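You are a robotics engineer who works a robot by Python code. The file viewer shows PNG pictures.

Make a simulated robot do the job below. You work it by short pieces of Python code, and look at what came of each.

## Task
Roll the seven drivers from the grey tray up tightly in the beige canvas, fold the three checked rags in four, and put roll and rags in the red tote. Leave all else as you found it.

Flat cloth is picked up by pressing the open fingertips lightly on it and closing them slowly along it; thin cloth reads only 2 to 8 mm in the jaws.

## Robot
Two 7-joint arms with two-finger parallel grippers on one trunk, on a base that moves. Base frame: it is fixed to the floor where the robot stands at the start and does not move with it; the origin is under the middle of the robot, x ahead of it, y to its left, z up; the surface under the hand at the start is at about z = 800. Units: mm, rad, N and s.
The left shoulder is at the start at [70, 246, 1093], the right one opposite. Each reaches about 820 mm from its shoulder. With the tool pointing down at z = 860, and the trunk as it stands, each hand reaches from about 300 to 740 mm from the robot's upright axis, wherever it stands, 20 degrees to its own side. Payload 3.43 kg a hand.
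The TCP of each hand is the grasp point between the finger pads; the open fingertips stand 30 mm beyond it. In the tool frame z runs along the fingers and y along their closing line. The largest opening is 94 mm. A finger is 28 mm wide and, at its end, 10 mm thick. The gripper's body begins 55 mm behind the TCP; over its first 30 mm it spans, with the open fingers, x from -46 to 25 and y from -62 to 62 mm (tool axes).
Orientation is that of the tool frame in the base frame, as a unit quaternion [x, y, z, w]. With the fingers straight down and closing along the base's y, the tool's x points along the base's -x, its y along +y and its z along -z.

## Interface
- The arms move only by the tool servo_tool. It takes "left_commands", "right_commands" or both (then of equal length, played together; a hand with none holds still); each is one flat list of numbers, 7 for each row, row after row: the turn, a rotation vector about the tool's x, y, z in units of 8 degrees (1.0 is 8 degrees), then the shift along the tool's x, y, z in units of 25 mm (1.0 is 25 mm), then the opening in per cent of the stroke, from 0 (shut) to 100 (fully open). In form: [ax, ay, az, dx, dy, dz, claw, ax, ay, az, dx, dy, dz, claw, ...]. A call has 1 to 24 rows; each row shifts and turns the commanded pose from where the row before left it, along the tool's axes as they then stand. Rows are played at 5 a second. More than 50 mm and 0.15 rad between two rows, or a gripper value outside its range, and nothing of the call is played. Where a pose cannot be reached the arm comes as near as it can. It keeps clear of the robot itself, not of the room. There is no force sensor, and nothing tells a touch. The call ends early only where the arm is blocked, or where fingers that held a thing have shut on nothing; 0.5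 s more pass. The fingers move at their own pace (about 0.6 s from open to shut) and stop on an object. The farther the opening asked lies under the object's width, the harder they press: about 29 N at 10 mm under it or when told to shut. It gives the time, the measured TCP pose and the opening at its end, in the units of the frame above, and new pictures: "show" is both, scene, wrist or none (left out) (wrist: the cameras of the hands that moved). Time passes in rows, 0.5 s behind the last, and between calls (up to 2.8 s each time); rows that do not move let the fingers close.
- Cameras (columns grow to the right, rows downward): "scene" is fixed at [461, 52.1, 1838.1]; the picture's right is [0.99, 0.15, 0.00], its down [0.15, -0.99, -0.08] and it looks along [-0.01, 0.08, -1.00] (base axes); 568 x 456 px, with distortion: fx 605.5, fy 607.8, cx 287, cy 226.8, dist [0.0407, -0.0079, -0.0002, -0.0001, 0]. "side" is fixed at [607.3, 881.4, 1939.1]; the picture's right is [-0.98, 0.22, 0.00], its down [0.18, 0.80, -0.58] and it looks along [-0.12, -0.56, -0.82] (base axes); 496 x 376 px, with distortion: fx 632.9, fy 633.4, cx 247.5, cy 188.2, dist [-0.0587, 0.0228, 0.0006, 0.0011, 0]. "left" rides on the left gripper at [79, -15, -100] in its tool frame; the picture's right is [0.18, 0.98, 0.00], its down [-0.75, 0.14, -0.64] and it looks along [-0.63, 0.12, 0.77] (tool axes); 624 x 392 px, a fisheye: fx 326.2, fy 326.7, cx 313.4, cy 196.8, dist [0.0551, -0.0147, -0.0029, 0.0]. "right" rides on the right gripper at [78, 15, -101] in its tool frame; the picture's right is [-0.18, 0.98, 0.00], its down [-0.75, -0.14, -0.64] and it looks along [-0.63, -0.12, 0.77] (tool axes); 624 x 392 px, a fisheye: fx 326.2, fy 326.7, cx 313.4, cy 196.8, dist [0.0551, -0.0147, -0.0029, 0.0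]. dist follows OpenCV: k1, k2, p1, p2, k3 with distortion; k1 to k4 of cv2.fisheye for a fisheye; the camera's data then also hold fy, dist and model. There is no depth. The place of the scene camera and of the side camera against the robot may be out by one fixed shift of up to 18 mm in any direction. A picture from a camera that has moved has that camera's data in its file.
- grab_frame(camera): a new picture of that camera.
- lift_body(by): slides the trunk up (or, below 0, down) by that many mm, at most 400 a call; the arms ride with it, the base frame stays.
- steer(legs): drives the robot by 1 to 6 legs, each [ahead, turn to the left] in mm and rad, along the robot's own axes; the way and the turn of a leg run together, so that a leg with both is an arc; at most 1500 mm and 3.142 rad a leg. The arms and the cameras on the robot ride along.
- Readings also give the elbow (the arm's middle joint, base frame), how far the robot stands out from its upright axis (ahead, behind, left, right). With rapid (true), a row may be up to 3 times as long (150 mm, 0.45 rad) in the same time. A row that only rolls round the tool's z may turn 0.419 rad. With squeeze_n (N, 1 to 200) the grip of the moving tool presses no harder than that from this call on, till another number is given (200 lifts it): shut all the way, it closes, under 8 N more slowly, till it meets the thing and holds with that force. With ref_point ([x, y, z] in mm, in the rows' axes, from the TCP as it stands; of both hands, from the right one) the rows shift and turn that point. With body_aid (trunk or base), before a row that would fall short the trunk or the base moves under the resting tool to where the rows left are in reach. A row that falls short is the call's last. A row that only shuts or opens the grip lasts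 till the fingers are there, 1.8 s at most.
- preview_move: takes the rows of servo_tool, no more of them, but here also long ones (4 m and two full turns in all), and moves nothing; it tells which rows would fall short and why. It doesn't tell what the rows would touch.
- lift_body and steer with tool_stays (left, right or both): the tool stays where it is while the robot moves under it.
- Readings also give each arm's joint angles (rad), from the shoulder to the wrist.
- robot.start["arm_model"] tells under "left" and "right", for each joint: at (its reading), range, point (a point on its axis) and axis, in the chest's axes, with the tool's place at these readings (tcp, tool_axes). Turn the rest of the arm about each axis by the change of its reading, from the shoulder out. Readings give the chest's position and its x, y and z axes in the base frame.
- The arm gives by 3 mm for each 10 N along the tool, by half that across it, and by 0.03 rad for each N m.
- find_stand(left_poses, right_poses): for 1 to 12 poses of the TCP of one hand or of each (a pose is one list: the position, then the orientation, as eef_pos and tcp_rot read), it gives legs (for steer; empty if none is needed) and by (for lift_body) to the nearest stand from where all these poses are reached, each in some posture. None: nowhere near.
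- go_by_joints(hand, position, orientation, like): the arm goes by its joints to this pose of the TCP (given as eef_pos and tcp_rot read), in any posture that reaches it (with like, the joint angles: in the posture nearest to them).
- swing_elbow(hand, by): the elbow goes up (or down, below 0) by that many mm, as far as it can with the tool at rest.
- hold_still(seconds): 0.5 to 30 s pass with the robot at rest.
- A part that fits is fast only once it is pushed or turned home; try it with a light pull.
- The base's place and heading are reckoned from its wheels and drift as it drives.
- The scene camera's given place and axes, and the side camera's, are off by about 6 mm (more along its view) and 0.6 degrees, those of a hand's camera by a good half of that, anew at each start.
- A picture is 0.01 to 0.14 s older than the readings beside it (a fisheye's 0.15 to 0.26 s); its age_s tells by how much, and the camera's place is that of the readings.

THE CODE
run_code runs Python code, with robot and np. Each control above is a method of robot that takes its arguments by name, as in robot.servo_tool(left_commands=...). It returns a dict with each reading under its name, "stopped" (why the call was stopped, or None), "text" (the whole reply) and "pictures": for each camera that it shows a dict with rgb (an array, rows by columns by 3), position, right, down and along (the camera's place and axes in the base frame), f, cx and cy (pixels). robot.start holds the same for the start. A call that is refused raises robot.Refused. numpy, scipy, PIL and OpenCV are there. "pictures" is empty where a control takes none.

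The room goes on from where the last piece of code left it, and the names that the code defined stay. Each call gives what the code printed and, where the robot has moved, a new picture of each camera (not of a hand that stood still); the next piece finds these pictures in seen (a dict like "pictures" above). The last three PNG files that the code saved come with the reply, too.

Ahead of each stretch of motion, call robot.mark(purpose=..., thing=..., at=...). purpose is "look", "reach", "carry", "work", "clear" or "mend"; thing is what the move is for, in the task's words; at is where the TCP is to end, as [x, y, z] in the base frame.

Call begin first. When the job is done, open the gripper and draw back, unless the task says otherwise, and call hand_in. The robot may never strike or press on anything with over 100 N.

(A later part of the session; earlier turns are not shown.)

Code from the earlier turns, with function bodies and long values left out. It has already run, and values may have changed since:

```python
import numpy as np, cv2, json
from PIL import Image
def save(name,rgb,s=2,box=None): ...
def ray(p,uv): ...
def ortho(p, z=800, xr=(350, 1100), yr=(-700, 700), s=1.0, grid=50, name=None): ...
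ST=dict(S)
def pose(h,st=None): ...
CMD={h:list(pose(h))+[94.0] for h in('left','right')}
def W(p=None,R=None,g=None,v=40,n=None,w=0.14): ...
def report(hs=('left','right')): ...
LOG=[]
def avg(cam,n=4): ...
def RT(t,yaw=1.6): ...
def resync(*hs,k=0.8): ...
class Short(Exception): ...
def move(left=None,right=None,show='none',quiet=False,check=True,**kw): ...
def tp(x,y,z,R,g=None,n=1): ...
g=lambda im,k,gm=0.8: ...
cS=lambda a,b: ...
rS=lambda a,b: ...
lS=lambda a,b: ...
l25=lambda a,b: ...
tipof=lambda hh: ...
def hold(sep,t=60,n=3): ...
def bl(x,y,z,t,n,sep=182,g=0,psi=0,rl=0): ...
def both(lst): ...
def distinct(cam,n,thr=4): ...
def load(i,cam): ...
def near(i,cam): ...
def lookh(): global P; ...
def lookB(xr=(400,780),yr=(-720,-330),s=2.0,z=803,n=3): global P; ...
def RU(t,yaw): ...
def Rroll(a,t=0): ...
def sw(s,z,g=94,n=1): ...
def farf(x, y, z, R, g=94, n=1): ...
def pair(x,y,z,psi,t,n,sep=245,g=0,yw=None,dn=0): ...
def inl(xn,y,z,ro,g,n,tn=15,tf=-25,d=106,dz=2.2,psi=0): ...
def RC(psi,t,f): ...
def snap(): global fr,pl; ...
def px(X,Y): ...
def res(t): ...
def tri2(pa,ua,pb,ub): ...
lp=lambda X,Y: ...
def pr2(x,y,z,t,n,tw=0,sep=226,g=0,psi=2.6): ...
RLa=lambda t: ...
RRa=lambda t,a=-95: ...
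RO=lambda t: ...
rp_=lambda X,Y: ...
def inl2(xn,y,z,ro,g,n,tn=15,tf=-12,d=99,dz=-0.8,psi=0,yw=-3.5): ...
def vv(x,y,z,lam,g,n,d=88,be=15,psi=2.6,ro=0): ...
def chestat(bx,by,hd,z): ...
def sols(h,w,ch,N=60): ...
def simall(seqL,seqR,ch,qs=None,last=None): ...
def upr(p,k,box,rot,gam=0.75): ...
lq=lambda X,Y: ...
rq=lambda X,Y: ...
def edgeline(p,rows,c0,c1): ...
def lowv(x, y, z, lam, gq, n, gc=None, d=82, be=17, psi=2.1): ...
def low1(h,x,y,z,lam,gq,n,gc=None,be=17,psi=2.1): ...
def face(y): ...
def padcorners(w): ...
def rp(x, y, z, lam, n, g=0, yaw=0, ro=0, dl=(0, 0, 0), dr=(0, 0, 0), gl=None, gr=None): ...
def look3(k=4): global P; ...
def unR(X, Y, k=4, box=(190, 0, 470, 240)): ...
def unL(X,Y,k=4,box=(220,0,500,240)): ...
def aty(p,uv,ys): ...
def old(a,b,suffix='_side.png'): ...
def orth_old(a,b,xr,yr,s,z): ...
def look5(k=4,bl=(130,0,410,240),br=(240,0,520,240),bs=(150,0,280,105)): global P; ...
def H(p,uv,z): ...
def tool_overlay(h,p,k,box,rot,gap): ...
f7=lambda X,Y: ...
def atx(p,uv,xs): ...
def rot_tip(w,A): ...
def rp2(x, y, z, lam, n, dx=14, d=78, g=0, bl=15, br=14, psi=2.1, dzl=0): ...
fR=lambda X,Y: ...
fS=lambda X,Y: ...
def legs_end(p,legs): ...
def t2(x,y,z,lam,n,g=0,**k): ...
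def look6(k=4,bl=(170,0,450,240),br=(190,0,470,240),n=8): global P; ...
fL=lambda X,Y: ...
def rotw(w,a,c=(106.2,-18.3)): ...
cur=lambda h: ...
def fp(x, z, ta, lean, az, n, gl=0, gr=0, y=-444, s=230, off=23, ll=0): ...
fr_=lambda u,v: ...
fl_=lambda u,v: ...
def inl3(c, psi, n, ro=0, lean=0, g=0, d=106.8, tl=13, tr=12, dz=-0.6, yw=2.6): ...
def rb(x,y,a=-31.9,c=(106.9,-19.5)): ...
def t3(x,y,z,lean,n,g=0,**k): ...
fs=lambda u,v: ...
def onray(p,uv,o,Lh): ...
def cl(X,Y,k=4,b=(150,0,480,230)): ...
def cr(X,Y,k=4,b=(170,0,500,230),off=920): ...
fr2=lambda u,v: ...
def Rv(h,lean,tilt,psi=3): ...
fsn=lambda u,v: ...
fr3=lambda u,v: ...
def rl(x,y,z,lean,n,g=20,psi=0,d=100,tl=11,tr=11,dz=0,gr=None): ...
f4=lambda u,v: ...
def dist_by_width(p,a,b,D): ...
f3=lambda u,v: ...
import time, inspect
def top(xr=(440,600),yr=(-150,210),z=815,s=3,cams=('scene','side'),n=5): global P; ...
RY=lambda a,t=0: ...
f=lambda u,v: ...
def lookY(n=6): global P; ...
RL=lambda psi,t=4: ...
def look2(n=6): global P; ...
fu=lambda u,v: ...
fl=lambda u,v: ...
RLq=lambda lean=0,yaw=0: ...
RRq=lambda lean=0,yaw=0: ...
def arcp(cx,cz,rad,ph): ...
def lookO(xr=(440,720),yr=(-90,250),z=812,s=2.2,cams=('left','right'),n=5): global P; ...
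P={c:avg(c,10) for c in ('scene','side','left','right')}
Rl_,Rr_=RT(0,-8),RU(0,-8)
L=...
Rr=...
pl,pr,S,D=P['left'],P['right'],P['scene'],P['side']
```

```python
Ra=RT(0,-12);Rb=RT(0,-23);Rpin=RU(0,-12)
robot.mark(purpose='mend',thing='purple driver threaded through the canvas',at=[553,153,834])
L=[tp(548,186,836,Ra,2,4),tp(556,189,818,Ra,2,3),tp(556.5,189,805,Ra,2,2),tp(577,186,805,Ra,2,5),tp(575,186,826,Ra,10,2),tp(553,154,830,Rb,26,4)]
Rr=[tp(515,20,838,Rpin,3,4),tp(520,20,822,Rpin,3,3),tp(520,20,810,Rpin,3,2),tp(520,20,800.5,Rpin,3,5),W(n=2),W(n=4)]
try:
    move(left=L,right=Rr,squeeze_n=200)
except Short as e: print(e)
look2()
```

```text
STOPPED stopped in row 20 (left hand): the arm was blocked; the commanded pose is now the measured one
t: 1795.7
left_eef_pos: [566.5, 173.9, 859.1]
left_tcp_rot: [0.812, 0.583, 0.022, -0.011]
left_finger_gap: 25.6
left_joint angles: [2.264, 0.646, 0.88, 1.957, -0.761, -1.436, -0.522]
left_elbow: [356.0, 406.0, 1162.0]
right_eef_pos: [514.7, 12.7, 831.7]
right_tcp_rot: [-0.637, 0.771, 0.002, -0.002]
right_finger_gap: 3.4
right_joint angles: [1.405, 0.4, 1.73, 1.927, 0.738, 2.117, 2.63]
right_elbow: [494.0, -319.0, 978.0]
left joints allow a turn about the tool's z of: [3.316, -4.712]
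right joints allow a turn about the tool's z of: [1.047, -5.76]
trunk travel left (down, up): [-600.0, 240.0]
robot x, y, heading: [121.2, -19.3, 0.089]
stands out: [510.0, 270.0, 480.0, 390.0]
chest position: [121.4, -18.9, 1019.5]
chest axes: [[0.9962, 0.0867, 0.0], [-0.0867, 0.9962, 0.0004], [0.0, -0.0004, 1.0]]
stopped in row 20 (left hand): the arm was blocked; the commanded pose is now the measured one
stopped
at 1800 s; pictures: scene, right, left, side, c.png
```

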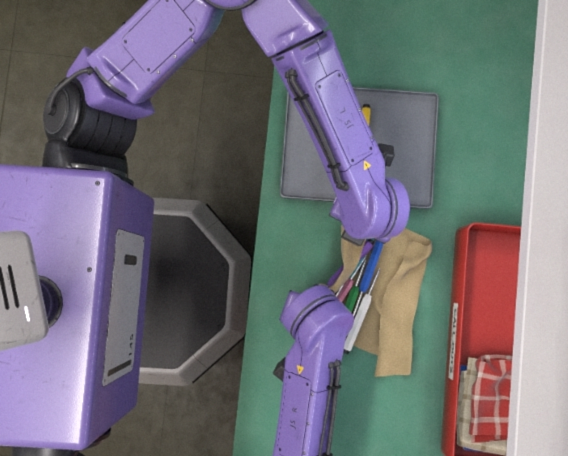

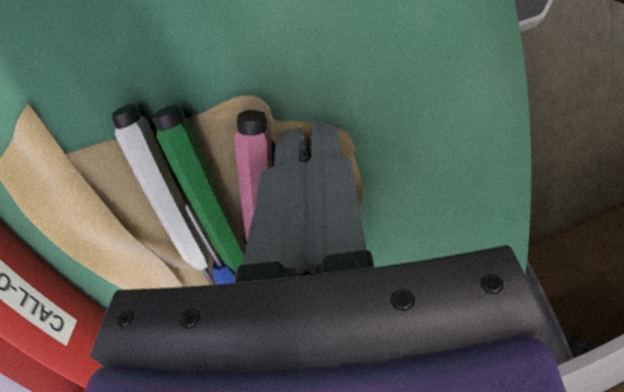

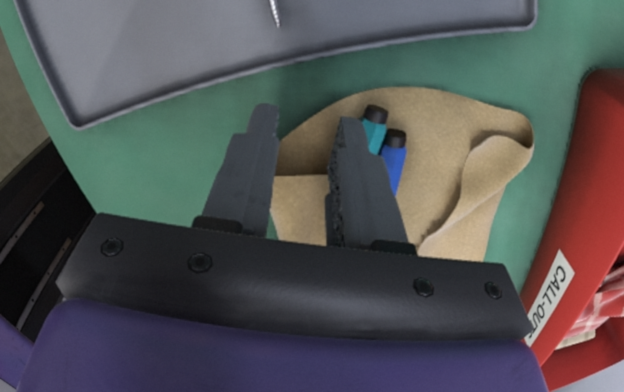

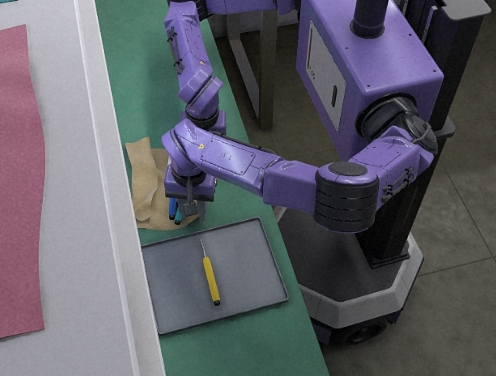

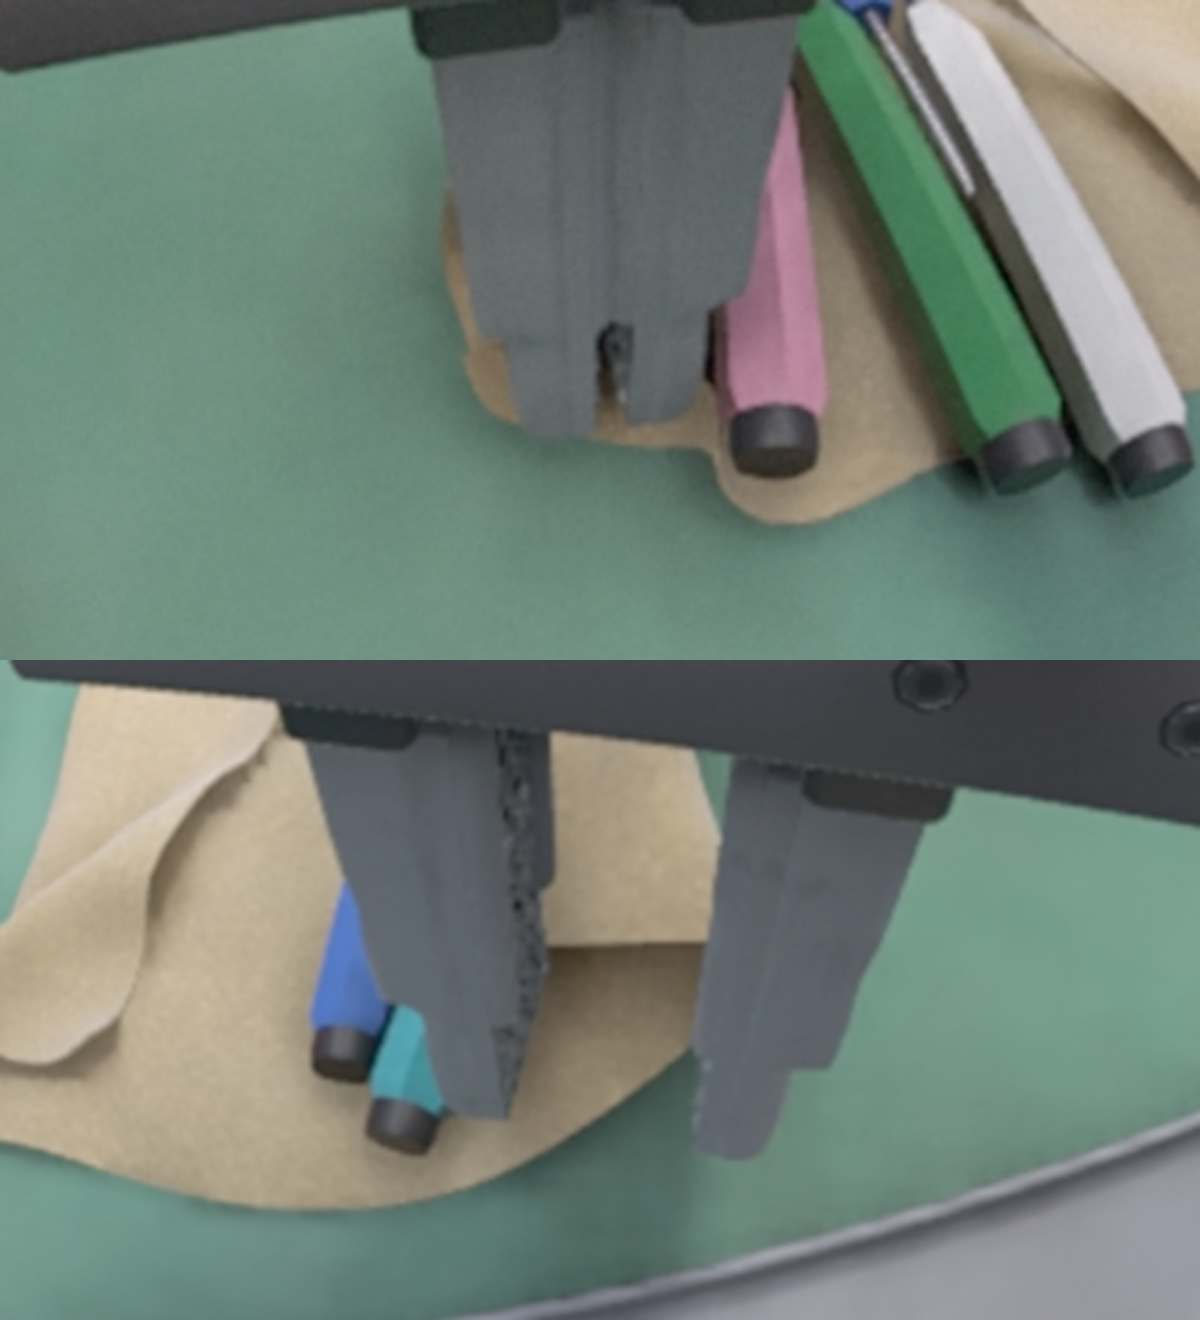

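```python
print(tipof('left'),tipof('right'))
save('a.png',P['scene']['rgb'],6,(270,170,450,350))
save('b.png',P['side']['rgb'],6,(110,90,260,250))
print(LOG[-1][-300:])
```

```text
[567.18717132 175.20569152 829.13630588] [514.53107683  12.7160765  801.7004799 ]
obot x, y, heading: [121.2, -19.3, 0.089]
stands out: [510.0, 270.0, 480.0, 390.0]
chest position: [121.4, -18.9, 1019.5]
chest axes: [[0.9962, 0.0867, 0.0], [-0.0867, 0.9962, 0.0004], [0.0, -0.0004, 1.0]]
stopped in row 20 (left hand): the arm was blocked; the commanded pose is now the measured one
at 1800 s; pictures: a.png, b.png
```

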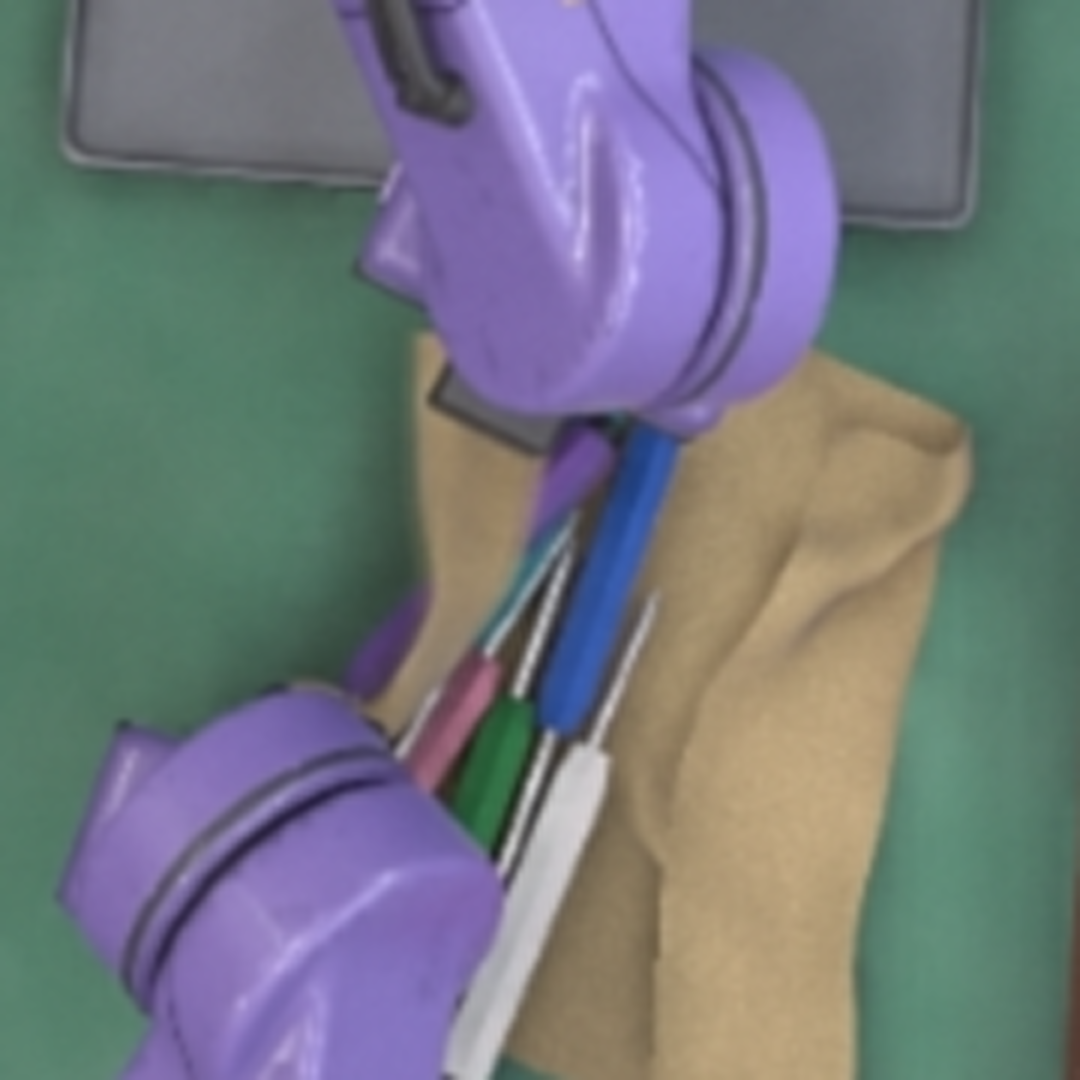

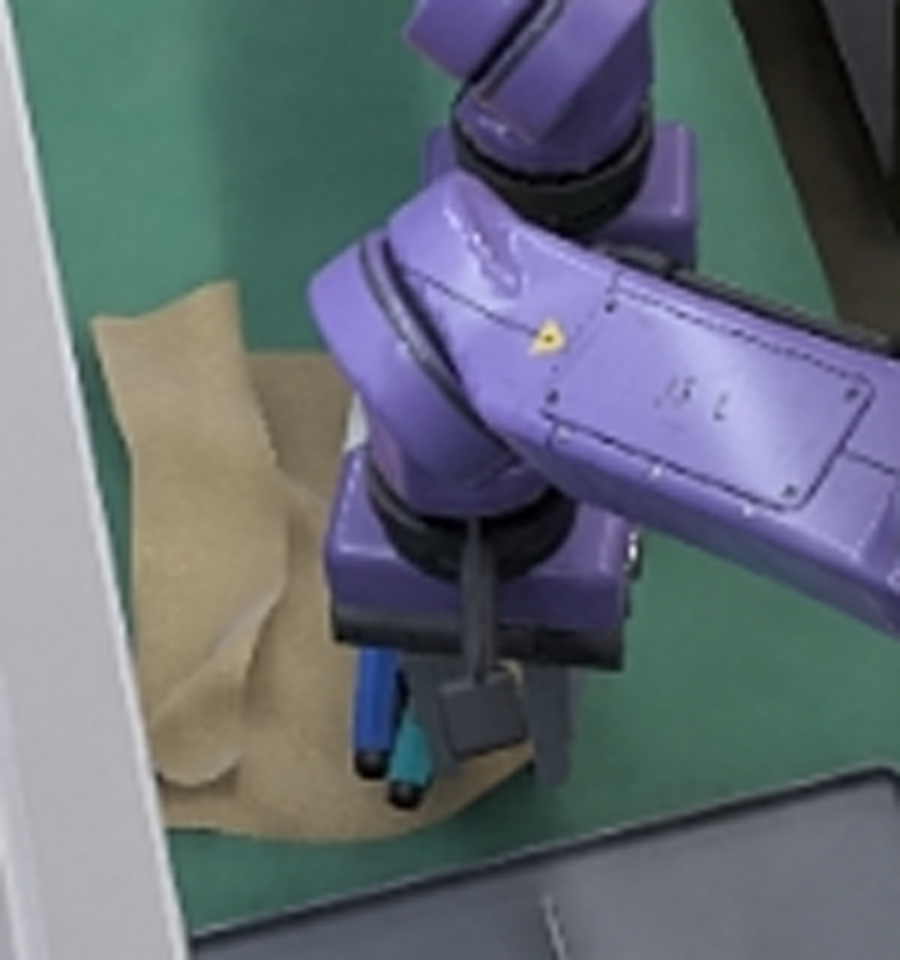

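```python
S=P['scene'];sp=lambda u,v:(270+u/6-0.42,170+v/6-0.42)
for z in (810,818,826): print(z,np.array(H(S,sp(590,440),z))+[3.5,7,0],np.array(H(S,sp(550,510),z))+[3.5,7,0],np.array(H(S,sp(368,680),z))+[3.5,7,0],'teal',np.array(H(S,sp(490,640),z))+[3.5,7,0])
print(H(P['left'],fl(402,1135),809),H(P['left'],fl(340,1062),809))
save('a.png',g(P['left']['rgb'],1,0.6)[::-1,::-1],6,(220,140,400,320))
```

```text
810 [590.5 141.  810. ] [582.5 120.  810. ] [537.5  66.  810. ] teal [570.5  82.  810. ]
818 [589.5 141.  818. ] [581.5 120.  818. ] [537.5  66.  818. ] teal [569.5  82.  818. ]
826 [588.5 140.  826. ] [580.5 119.  826. ] [536.5  66.  826. ] teal [568.5  82.  826. ]
[604.0, 176.0, 809.0] [614.0, 161.0, 809.0]
at 1800 s; pictures: a.png
```

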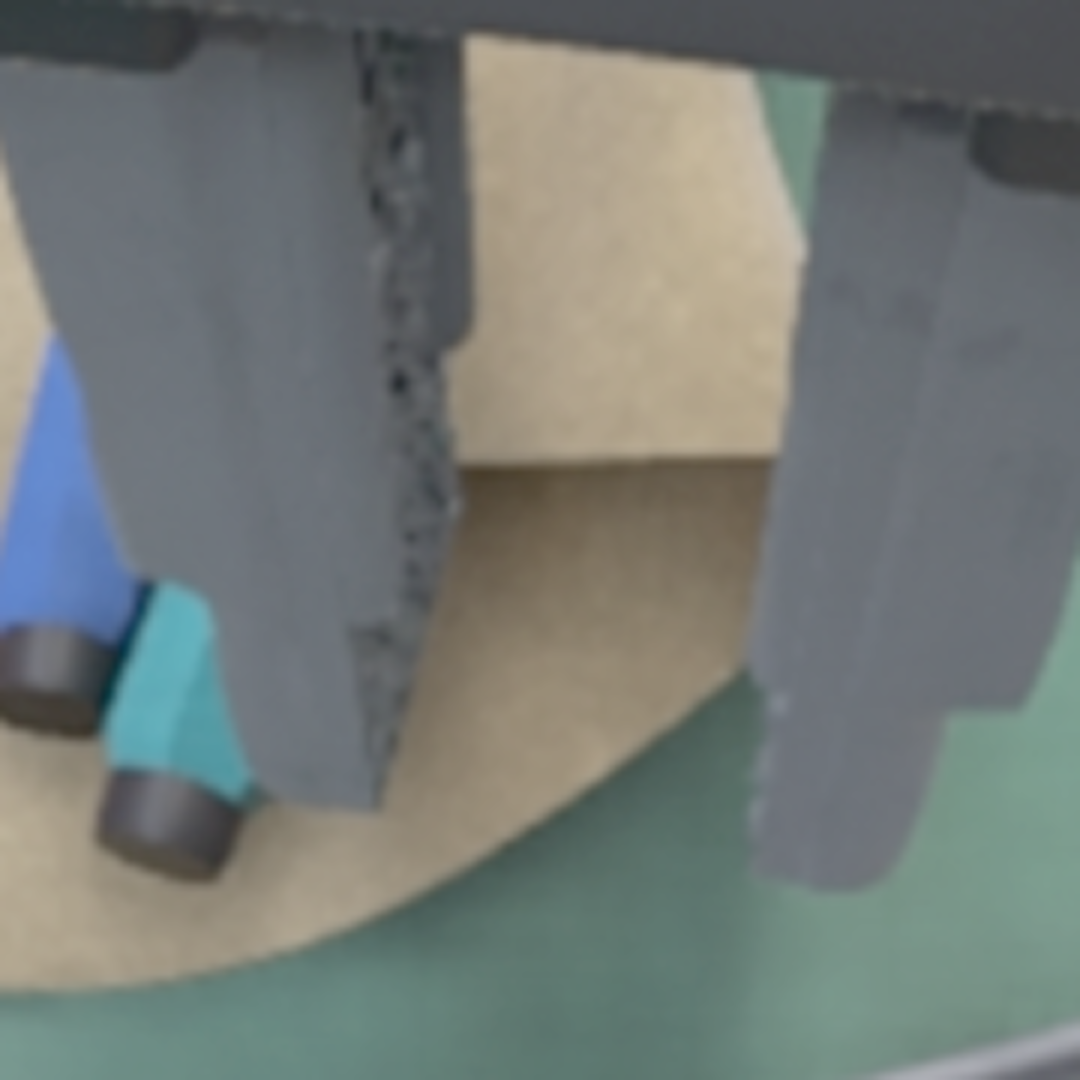

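```python
resync('left','right',k=1)
Rc=RT(0,-35)
L=[tp(580,176,846,RT(0,-28),30,3),tp(604,163,846,Rc,30,3)]
Rr=[tp(513,10,816,RU(0,-12),3,2),tp(508,-2,836,Rv('right',0,15,-12),50,4)]
try:
    move(left=L,right=Rr,squeeze_n=200)
except Short as e: print(e)
resync('left','right',k=1)
look2()
save('a.png',P['scene']['rgb'],6,(270,170,450,350))
```

```text
rows 6 t 1801.5
left pos [604.5 164.2 875.3] err [ 0.5  1.2 -0.7] angerr 0.012 gap 28.6 q [2.171, 0.597, 0.974, 1.763, -0.66, -1.527, -0.873] elbow [375.0, 394.0, 1149.0]
right pos [506.3 -10.  864.2] err [-0.1 -0.4 -0.8] angerr 0.012 gap 49.8 q [1.276, 0.607, 1.932, 2.161, 0.764, 1.97, 2.716] elbow [470.0, -378.0, 956.0]
at 1805 s; pictures: scene, right, left, side, c.png, a.png
```

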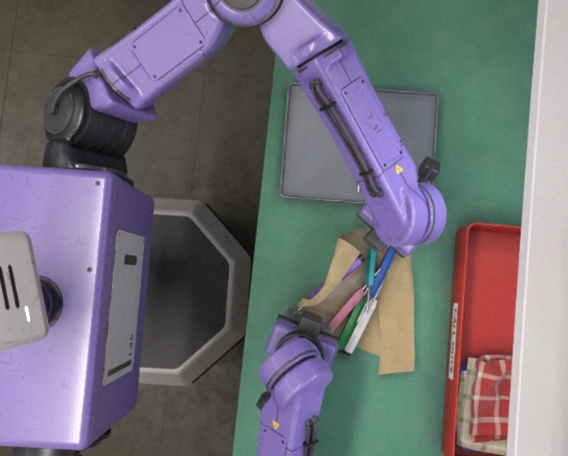

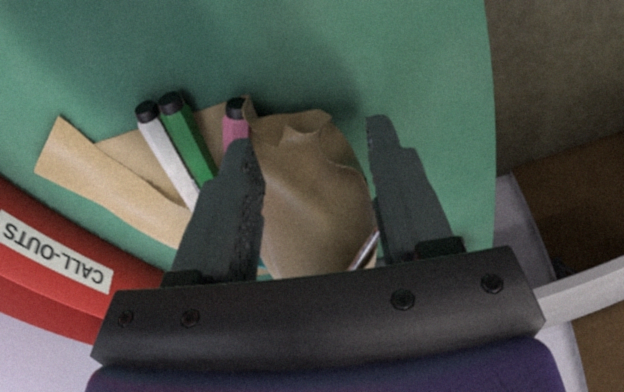

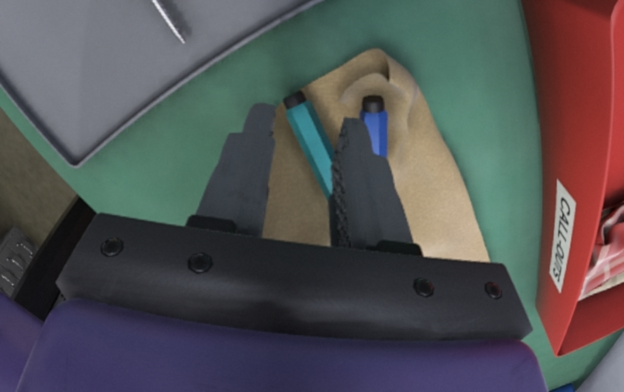

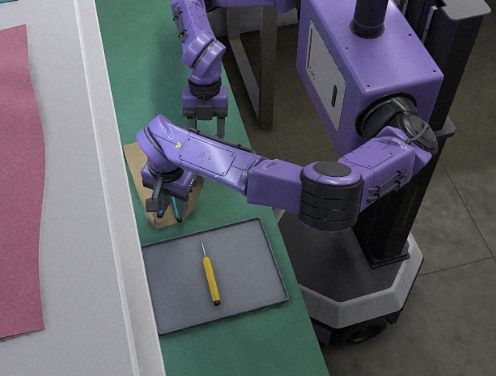

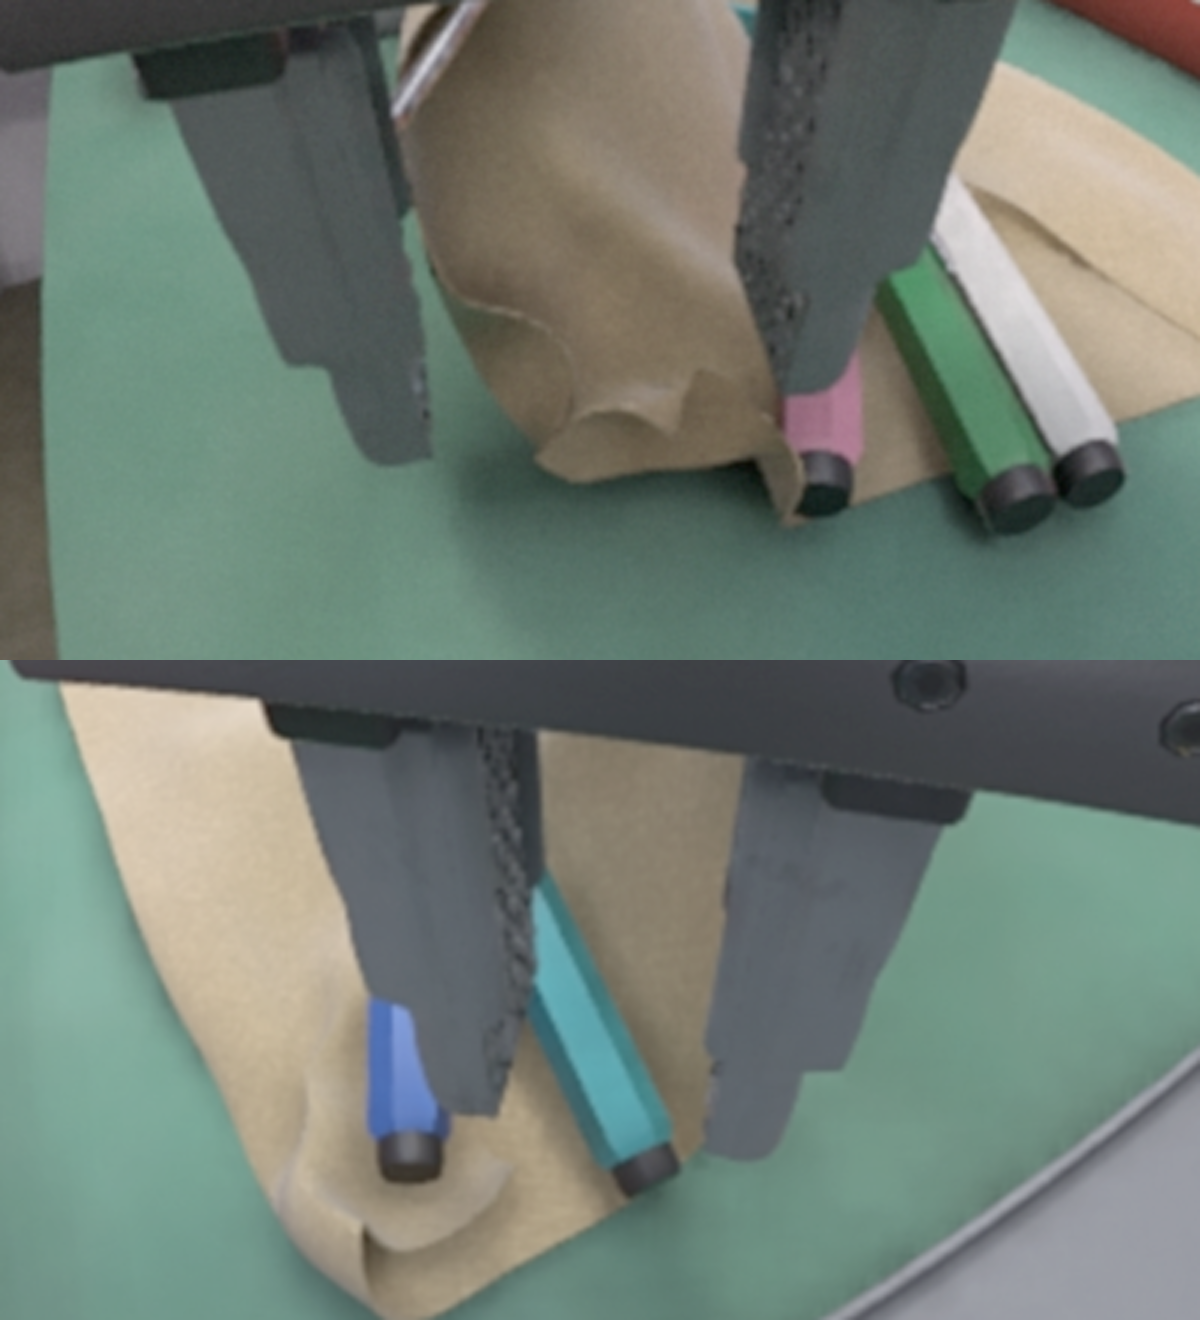

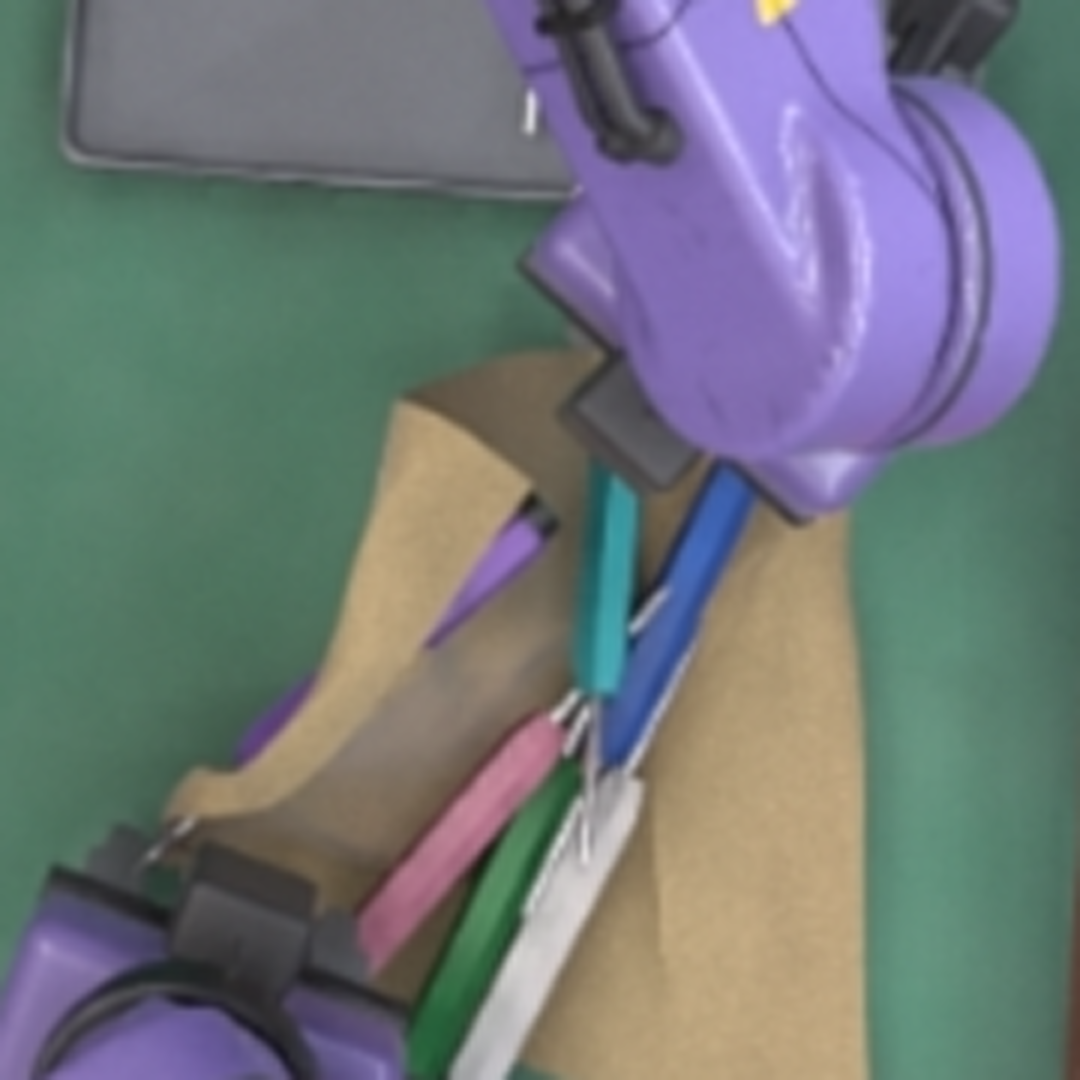

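```python
S=P['scene'];pr=P['right']
p0,R0=pose('right')
def onplane(p,uv,p0,nrm):
    d=ray(p,np.array([uv],float))[0];o=np.array(p['position']);t=((p0-o)@nrm)/(d@nrm);return o+t*d
for sgn in (1,-1):
    q=onplane(pr,fu(398,115),p0+R0[:,1]*sgn*25,R0[:,1]);print(sgn,np.round(q,1),np.round(R0.T@(q-p0),1))
for z in (820,835,850,865,880): print(z,'cap',np.array(H(S,sp(545,505),z))+[3.5,7,0],'front',np.array(H(S,sp(232,775),z))+[3.5,7,0],'shaft',np.array(H(S,sp(150,858),z))+[3.5,7,0],'rc',H(pr,fu(470,5),z))
save('a.png',g(pr['rgb'],1,0.5)[::-1,::-1],8,(180,90,320,230))
save('b.png',P['side']['rgb'],8,(130,100,240,235))
```

```text
1 [491.3  38.2 861.2] [-41.7  25.   13.8]
-1 [ 358.9 -793.1 1317.3] [ 658.   -25.  -637.8]
820 cap [579.5 121.  820. ] front [503.5  35.  820. ] shaft [484.5   9.  820. ] rc [540.0, 171.0, 820.0]
835 cap [577.5 120.  835. ] front [502.5  35.  835. ] shaft [483.5  10.  835. ] rc [531.0, 137.0, 835.0]
850 cap [575.5 119.  850. ] front [502.5  36.  850. ] shaft [483.5  11.  850. ] rc [522.0, 102.0, 850.0]
865 cap [574.5 118.  865. ] front [501.5  36.  865. ] shaft [483.5  12.  865. ] rc [513.0, 67.0, 865.0]
880 cap [572.5 118.  880. ] front [501.5  37.  880. ] shaft [483.5  12.  880. ] rc [504.0, 33.0, 880.0]
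at 1805 s; pictures: a.png, b.png
```

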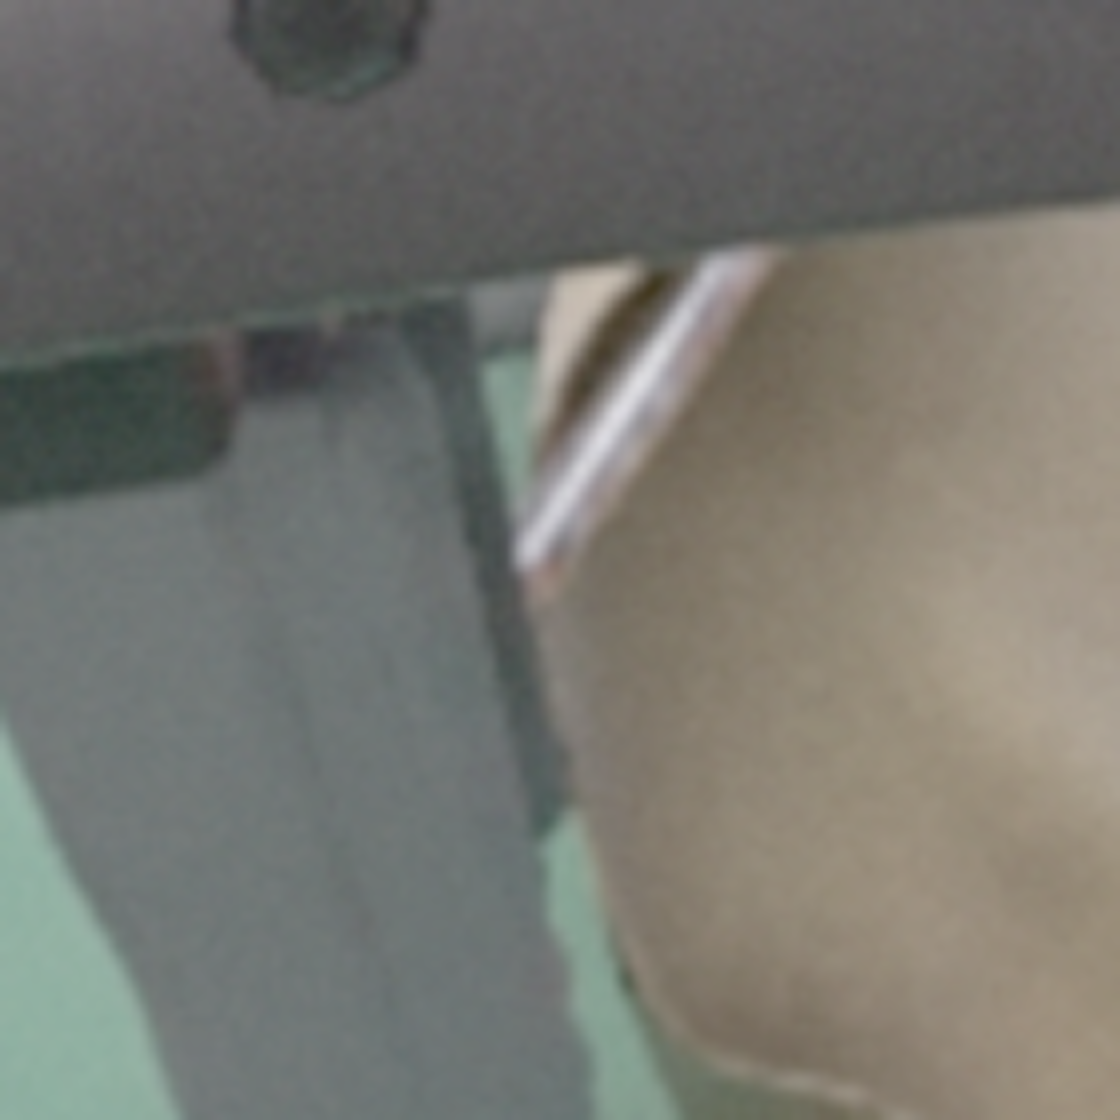

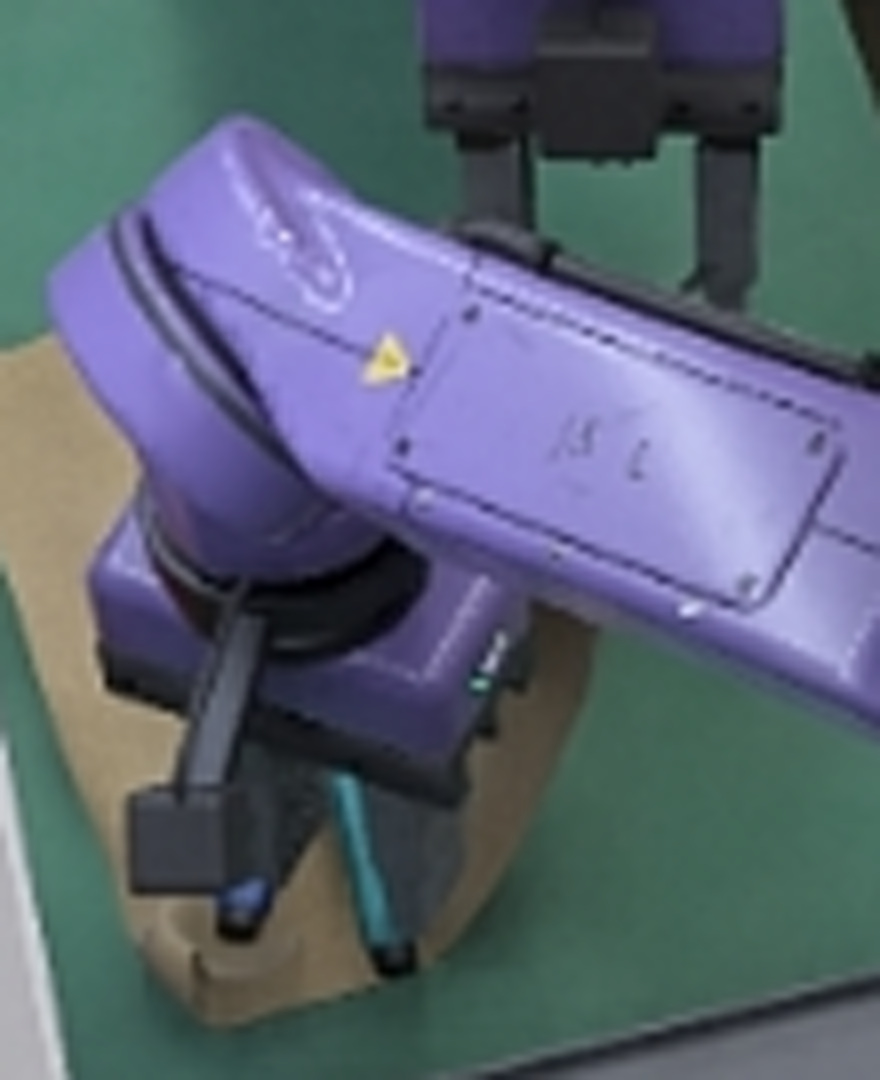

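```python
Rc=RT(0,-41)
L=[tp(610,172,885,RT(0,-38),30,3),tp(600,150,926,Rc,34,4)]
try:
    move(left=L,squeeze_n=200)
except Short as e: print(e)
resync('left',k=1)
P={c:avg(c,6) for c in ('scene','side','left','right')}
save('a.png',P['left']['rgb'],4,(180,80,430,260))
save('b.png',P['side']['rgb'],8,(130,100,240,235))
```

```text
rows 7 t 1807.4
left pos [600.3 150.7 956. ] err [0.3 0.7 0. ] angerr 0.004 gap 34.6 q [2.286, 0.572, 1.049, 1.71, -0.475, -1.709, -0.92] elbow [361.0, 385.0, 1178.0]
at 1808 s; pictures: scene, left, side, a.png, b.png
```

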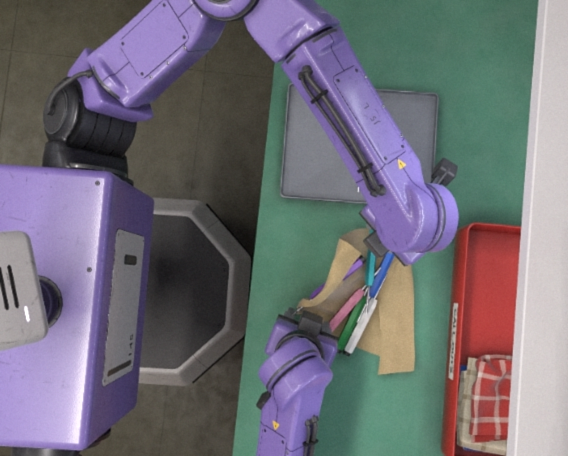

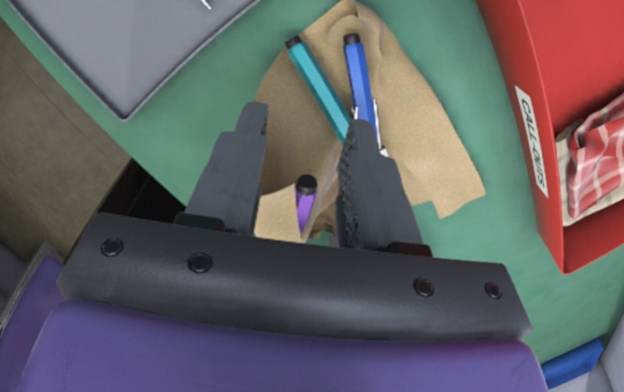

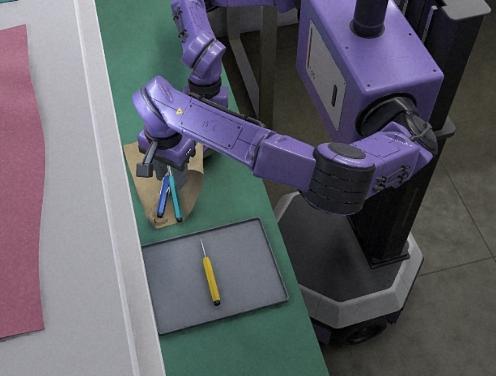

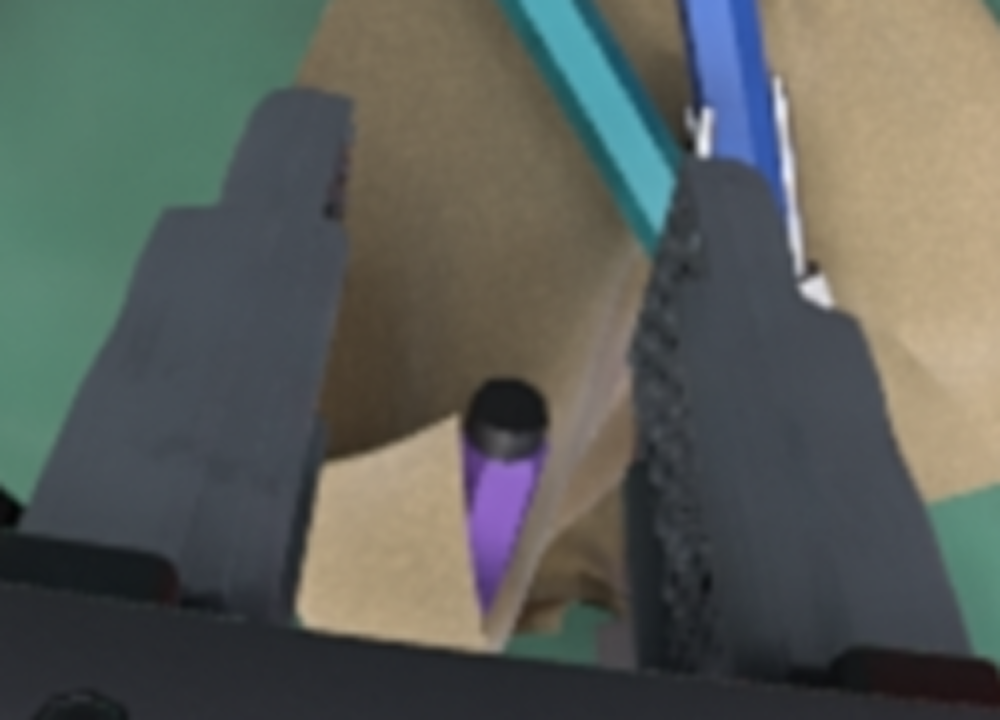

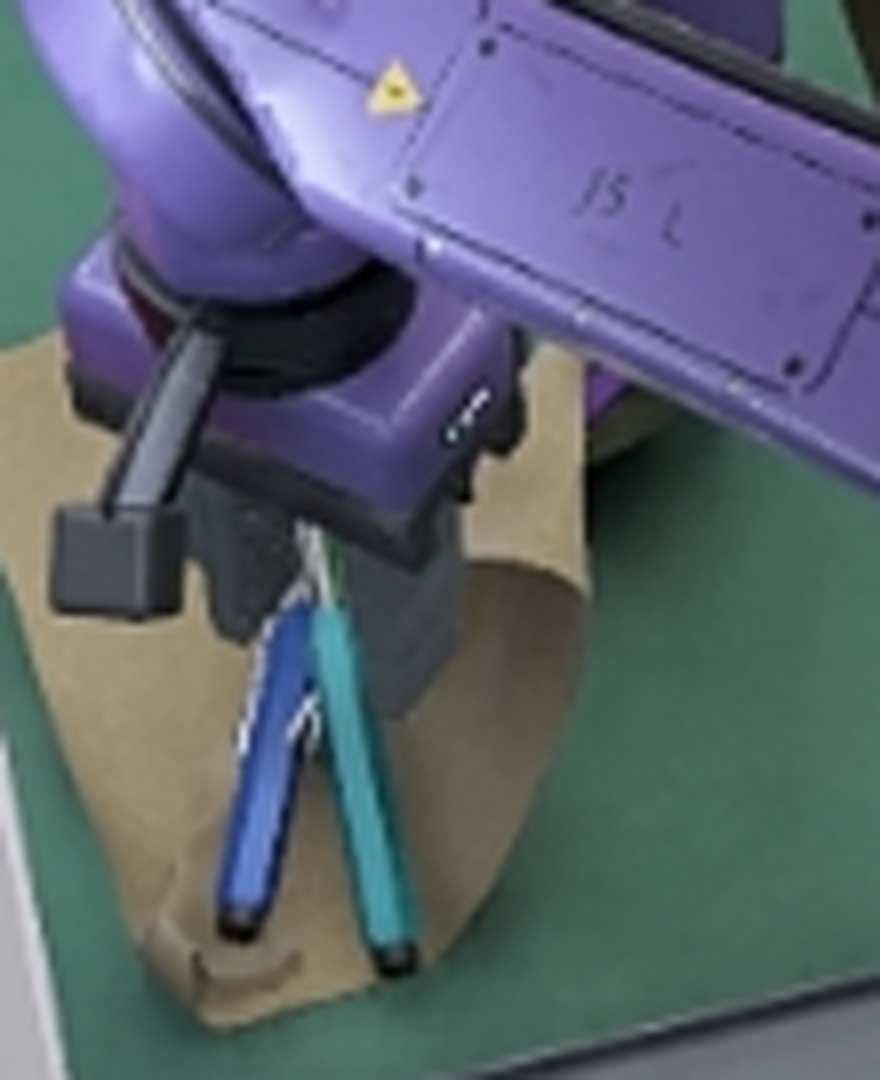

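```python
pl=P['left'];S=P['scene']
u=(180+506/4-0.375,80+408/4-0.375)
c,e=tri2(pl,u,S,sp(545,508));print(c,e)
for z in (885,895,905,915): print(z,H(pl,u,z),np.array(H(S,sp(545,508),z))+[3.5,7,0],H(pl,(180+490/4,80+600/4),z-6))
print(dist_by_width(pl,(180+465/4,80+412/4),(180+548/4,80+416/4),12))
print(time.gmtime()[3:5])
```

```text
[570.4 107.3 891.2] 6.2
885 [570.0, 101.0, 885.0] [572.5 116.  885. ] [540.0, 58.0, 879.0]
895 [574.0, 108.0, 895.0] [570.5 116.  895. ] [546.0, 67.0, 889.0]
905 [578.0, 114.0, 905.0] [569.5 115.  905. ] [552.0, 76.0, 899.0]
915 [583.0, 120.0, 915.0] [568.5 115.  915. ] [557.0, 84.0, 909.0]
[579.5 115.  908.6]
(16, 31)
at 1808 s; pictures: none, as the robot has not moved
```

```python
Rc=Rv('left',0,4,-39)
L=[tp(580,116,920,Rc,28,3),tp(571,105,910,Rc,28,2),tp(570,103.5,882,Rc,28,5)]
try:
    move(left=L,squeeze_n=200)
except Short as e: print(e)
report(['right'])
P={c:avg(c,6) for c in ('scene','side','left','right')}
save('a.png',g(P['left']['rgb'],1,0.7),4,(180,60,430,260))
```

```text
rows 10 t 1810.8
left pos [570.8 104.9 912.4] err [-0.5 -0.2  0.5] angerr 0.005 gap 29.6 q [2.231, 0.525, 1.054, 1.812, -0.522, -1.546, -0.836] elbow [375.0, 374.0, 1170.0]
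right pos [506.2 -10.  864.4] err [-0.1  0.   0.2] angerr 0.006 gap 49.8 q [1.276, 0.607, 1.932, 2.161, 0.764, 1.97, 2.714] elbow [470.0, -378.0, 956.0]
at 1813 s; pictures: scene, left, side, a.png
```

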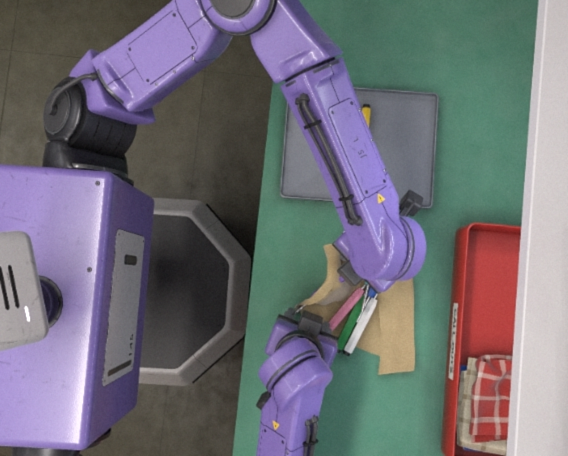

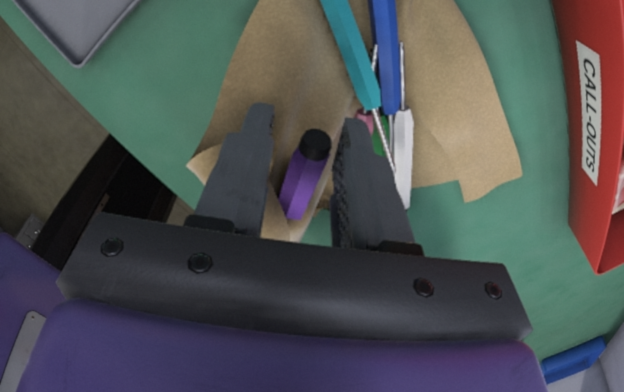

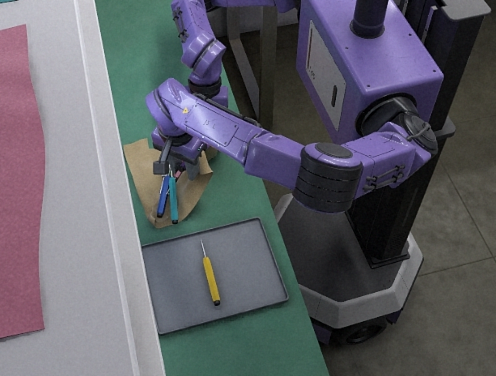

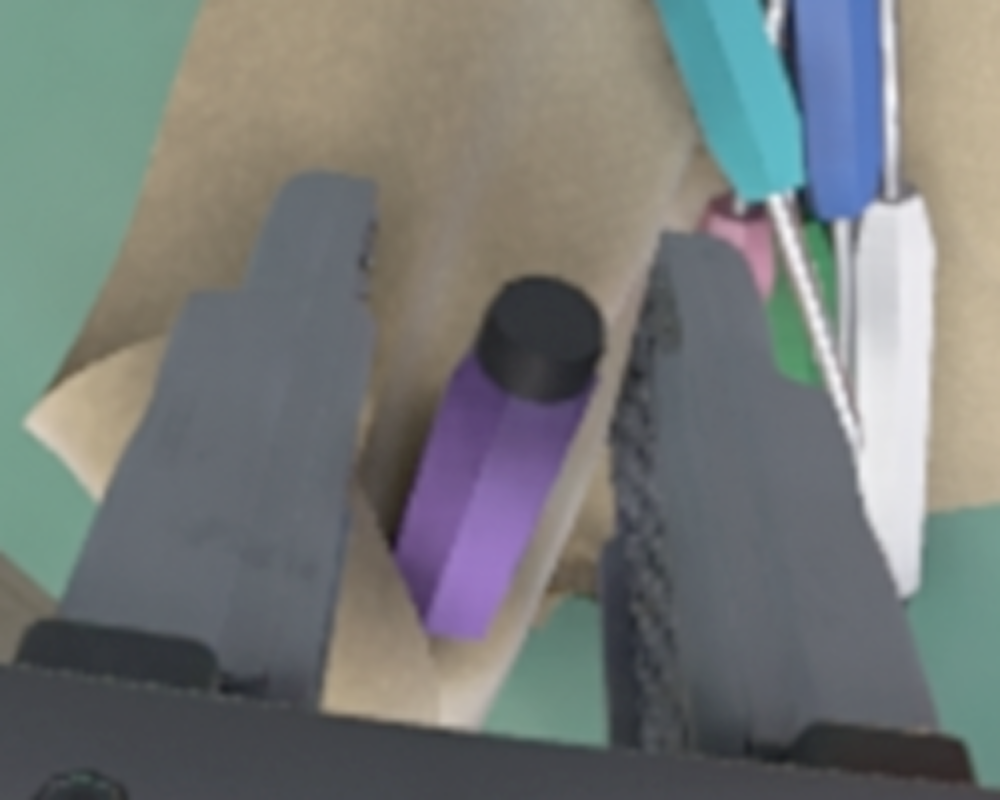

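```python
pl=P['left'];p0,R0=pose('left')
c=dist_by_width(pl,(180+482/4,60+320/4),(180+605/4,60+332/4),12);print(c,np.round(R0.T@(c-p0),1))
u2=(180+543/4,60+325/4)
ax=np.array([0.63,0.755,0.17]);ax/=np.linalg.norm(ax)
tl=tipof('left')
Rr0=CMD['right'][1];tr=tipof('right')
try:
    move(left=[tp(569.5,101.5,884,Rc,17,2),tp(569.5,101.5,884,Rc,0,1),W(n=5)],squeeze_n=20)
    if ST['left_finger_gap']>9:
        e=tr-ax*30
        move(right=[tp(*e,Rr0,50,8)],squeeze_n=200)
except Short as e: print(e)
report(['left'])
look2()
save('a.png',P['scene']['rgb'],6,(250,190,430,370))
```

```text
[579.6 110.3 903.2] [10.4  3.4  8.5]
rows 8 t 1814.4
left pos [570.5 103.1 913.8] err [-0.3 -0.  -0.1] angerr 0.008 gap 15.0 q [2.234, 0.517, 1.054, 1.806, -0.513, -1.553, -0.834] elbow [376.0, 372.0, 1171.0]
rows 8 t 1816.9
right pos [489.9 -31.3 860.2] err [2.6 1.5 0.9] angerr 0.016 gap 49.0 q [1.236, 0.695, 1.957, 2.265, 0.771, 1.958, 2.742] elbow [456.0, -401.0, 951.0]
left pos [568.6 100.5 913. ] err [-2.2 -2.6 -0.9] angerr 0.012 gap 11.5 q [2.232, 0.518, 1.058, 1.81, -0.51, -1.545, -0.836] elbow [376.0, 372.0, 1170.0]
at 1817 s; pictures: scene, right, left, side, c.png, a.png
```

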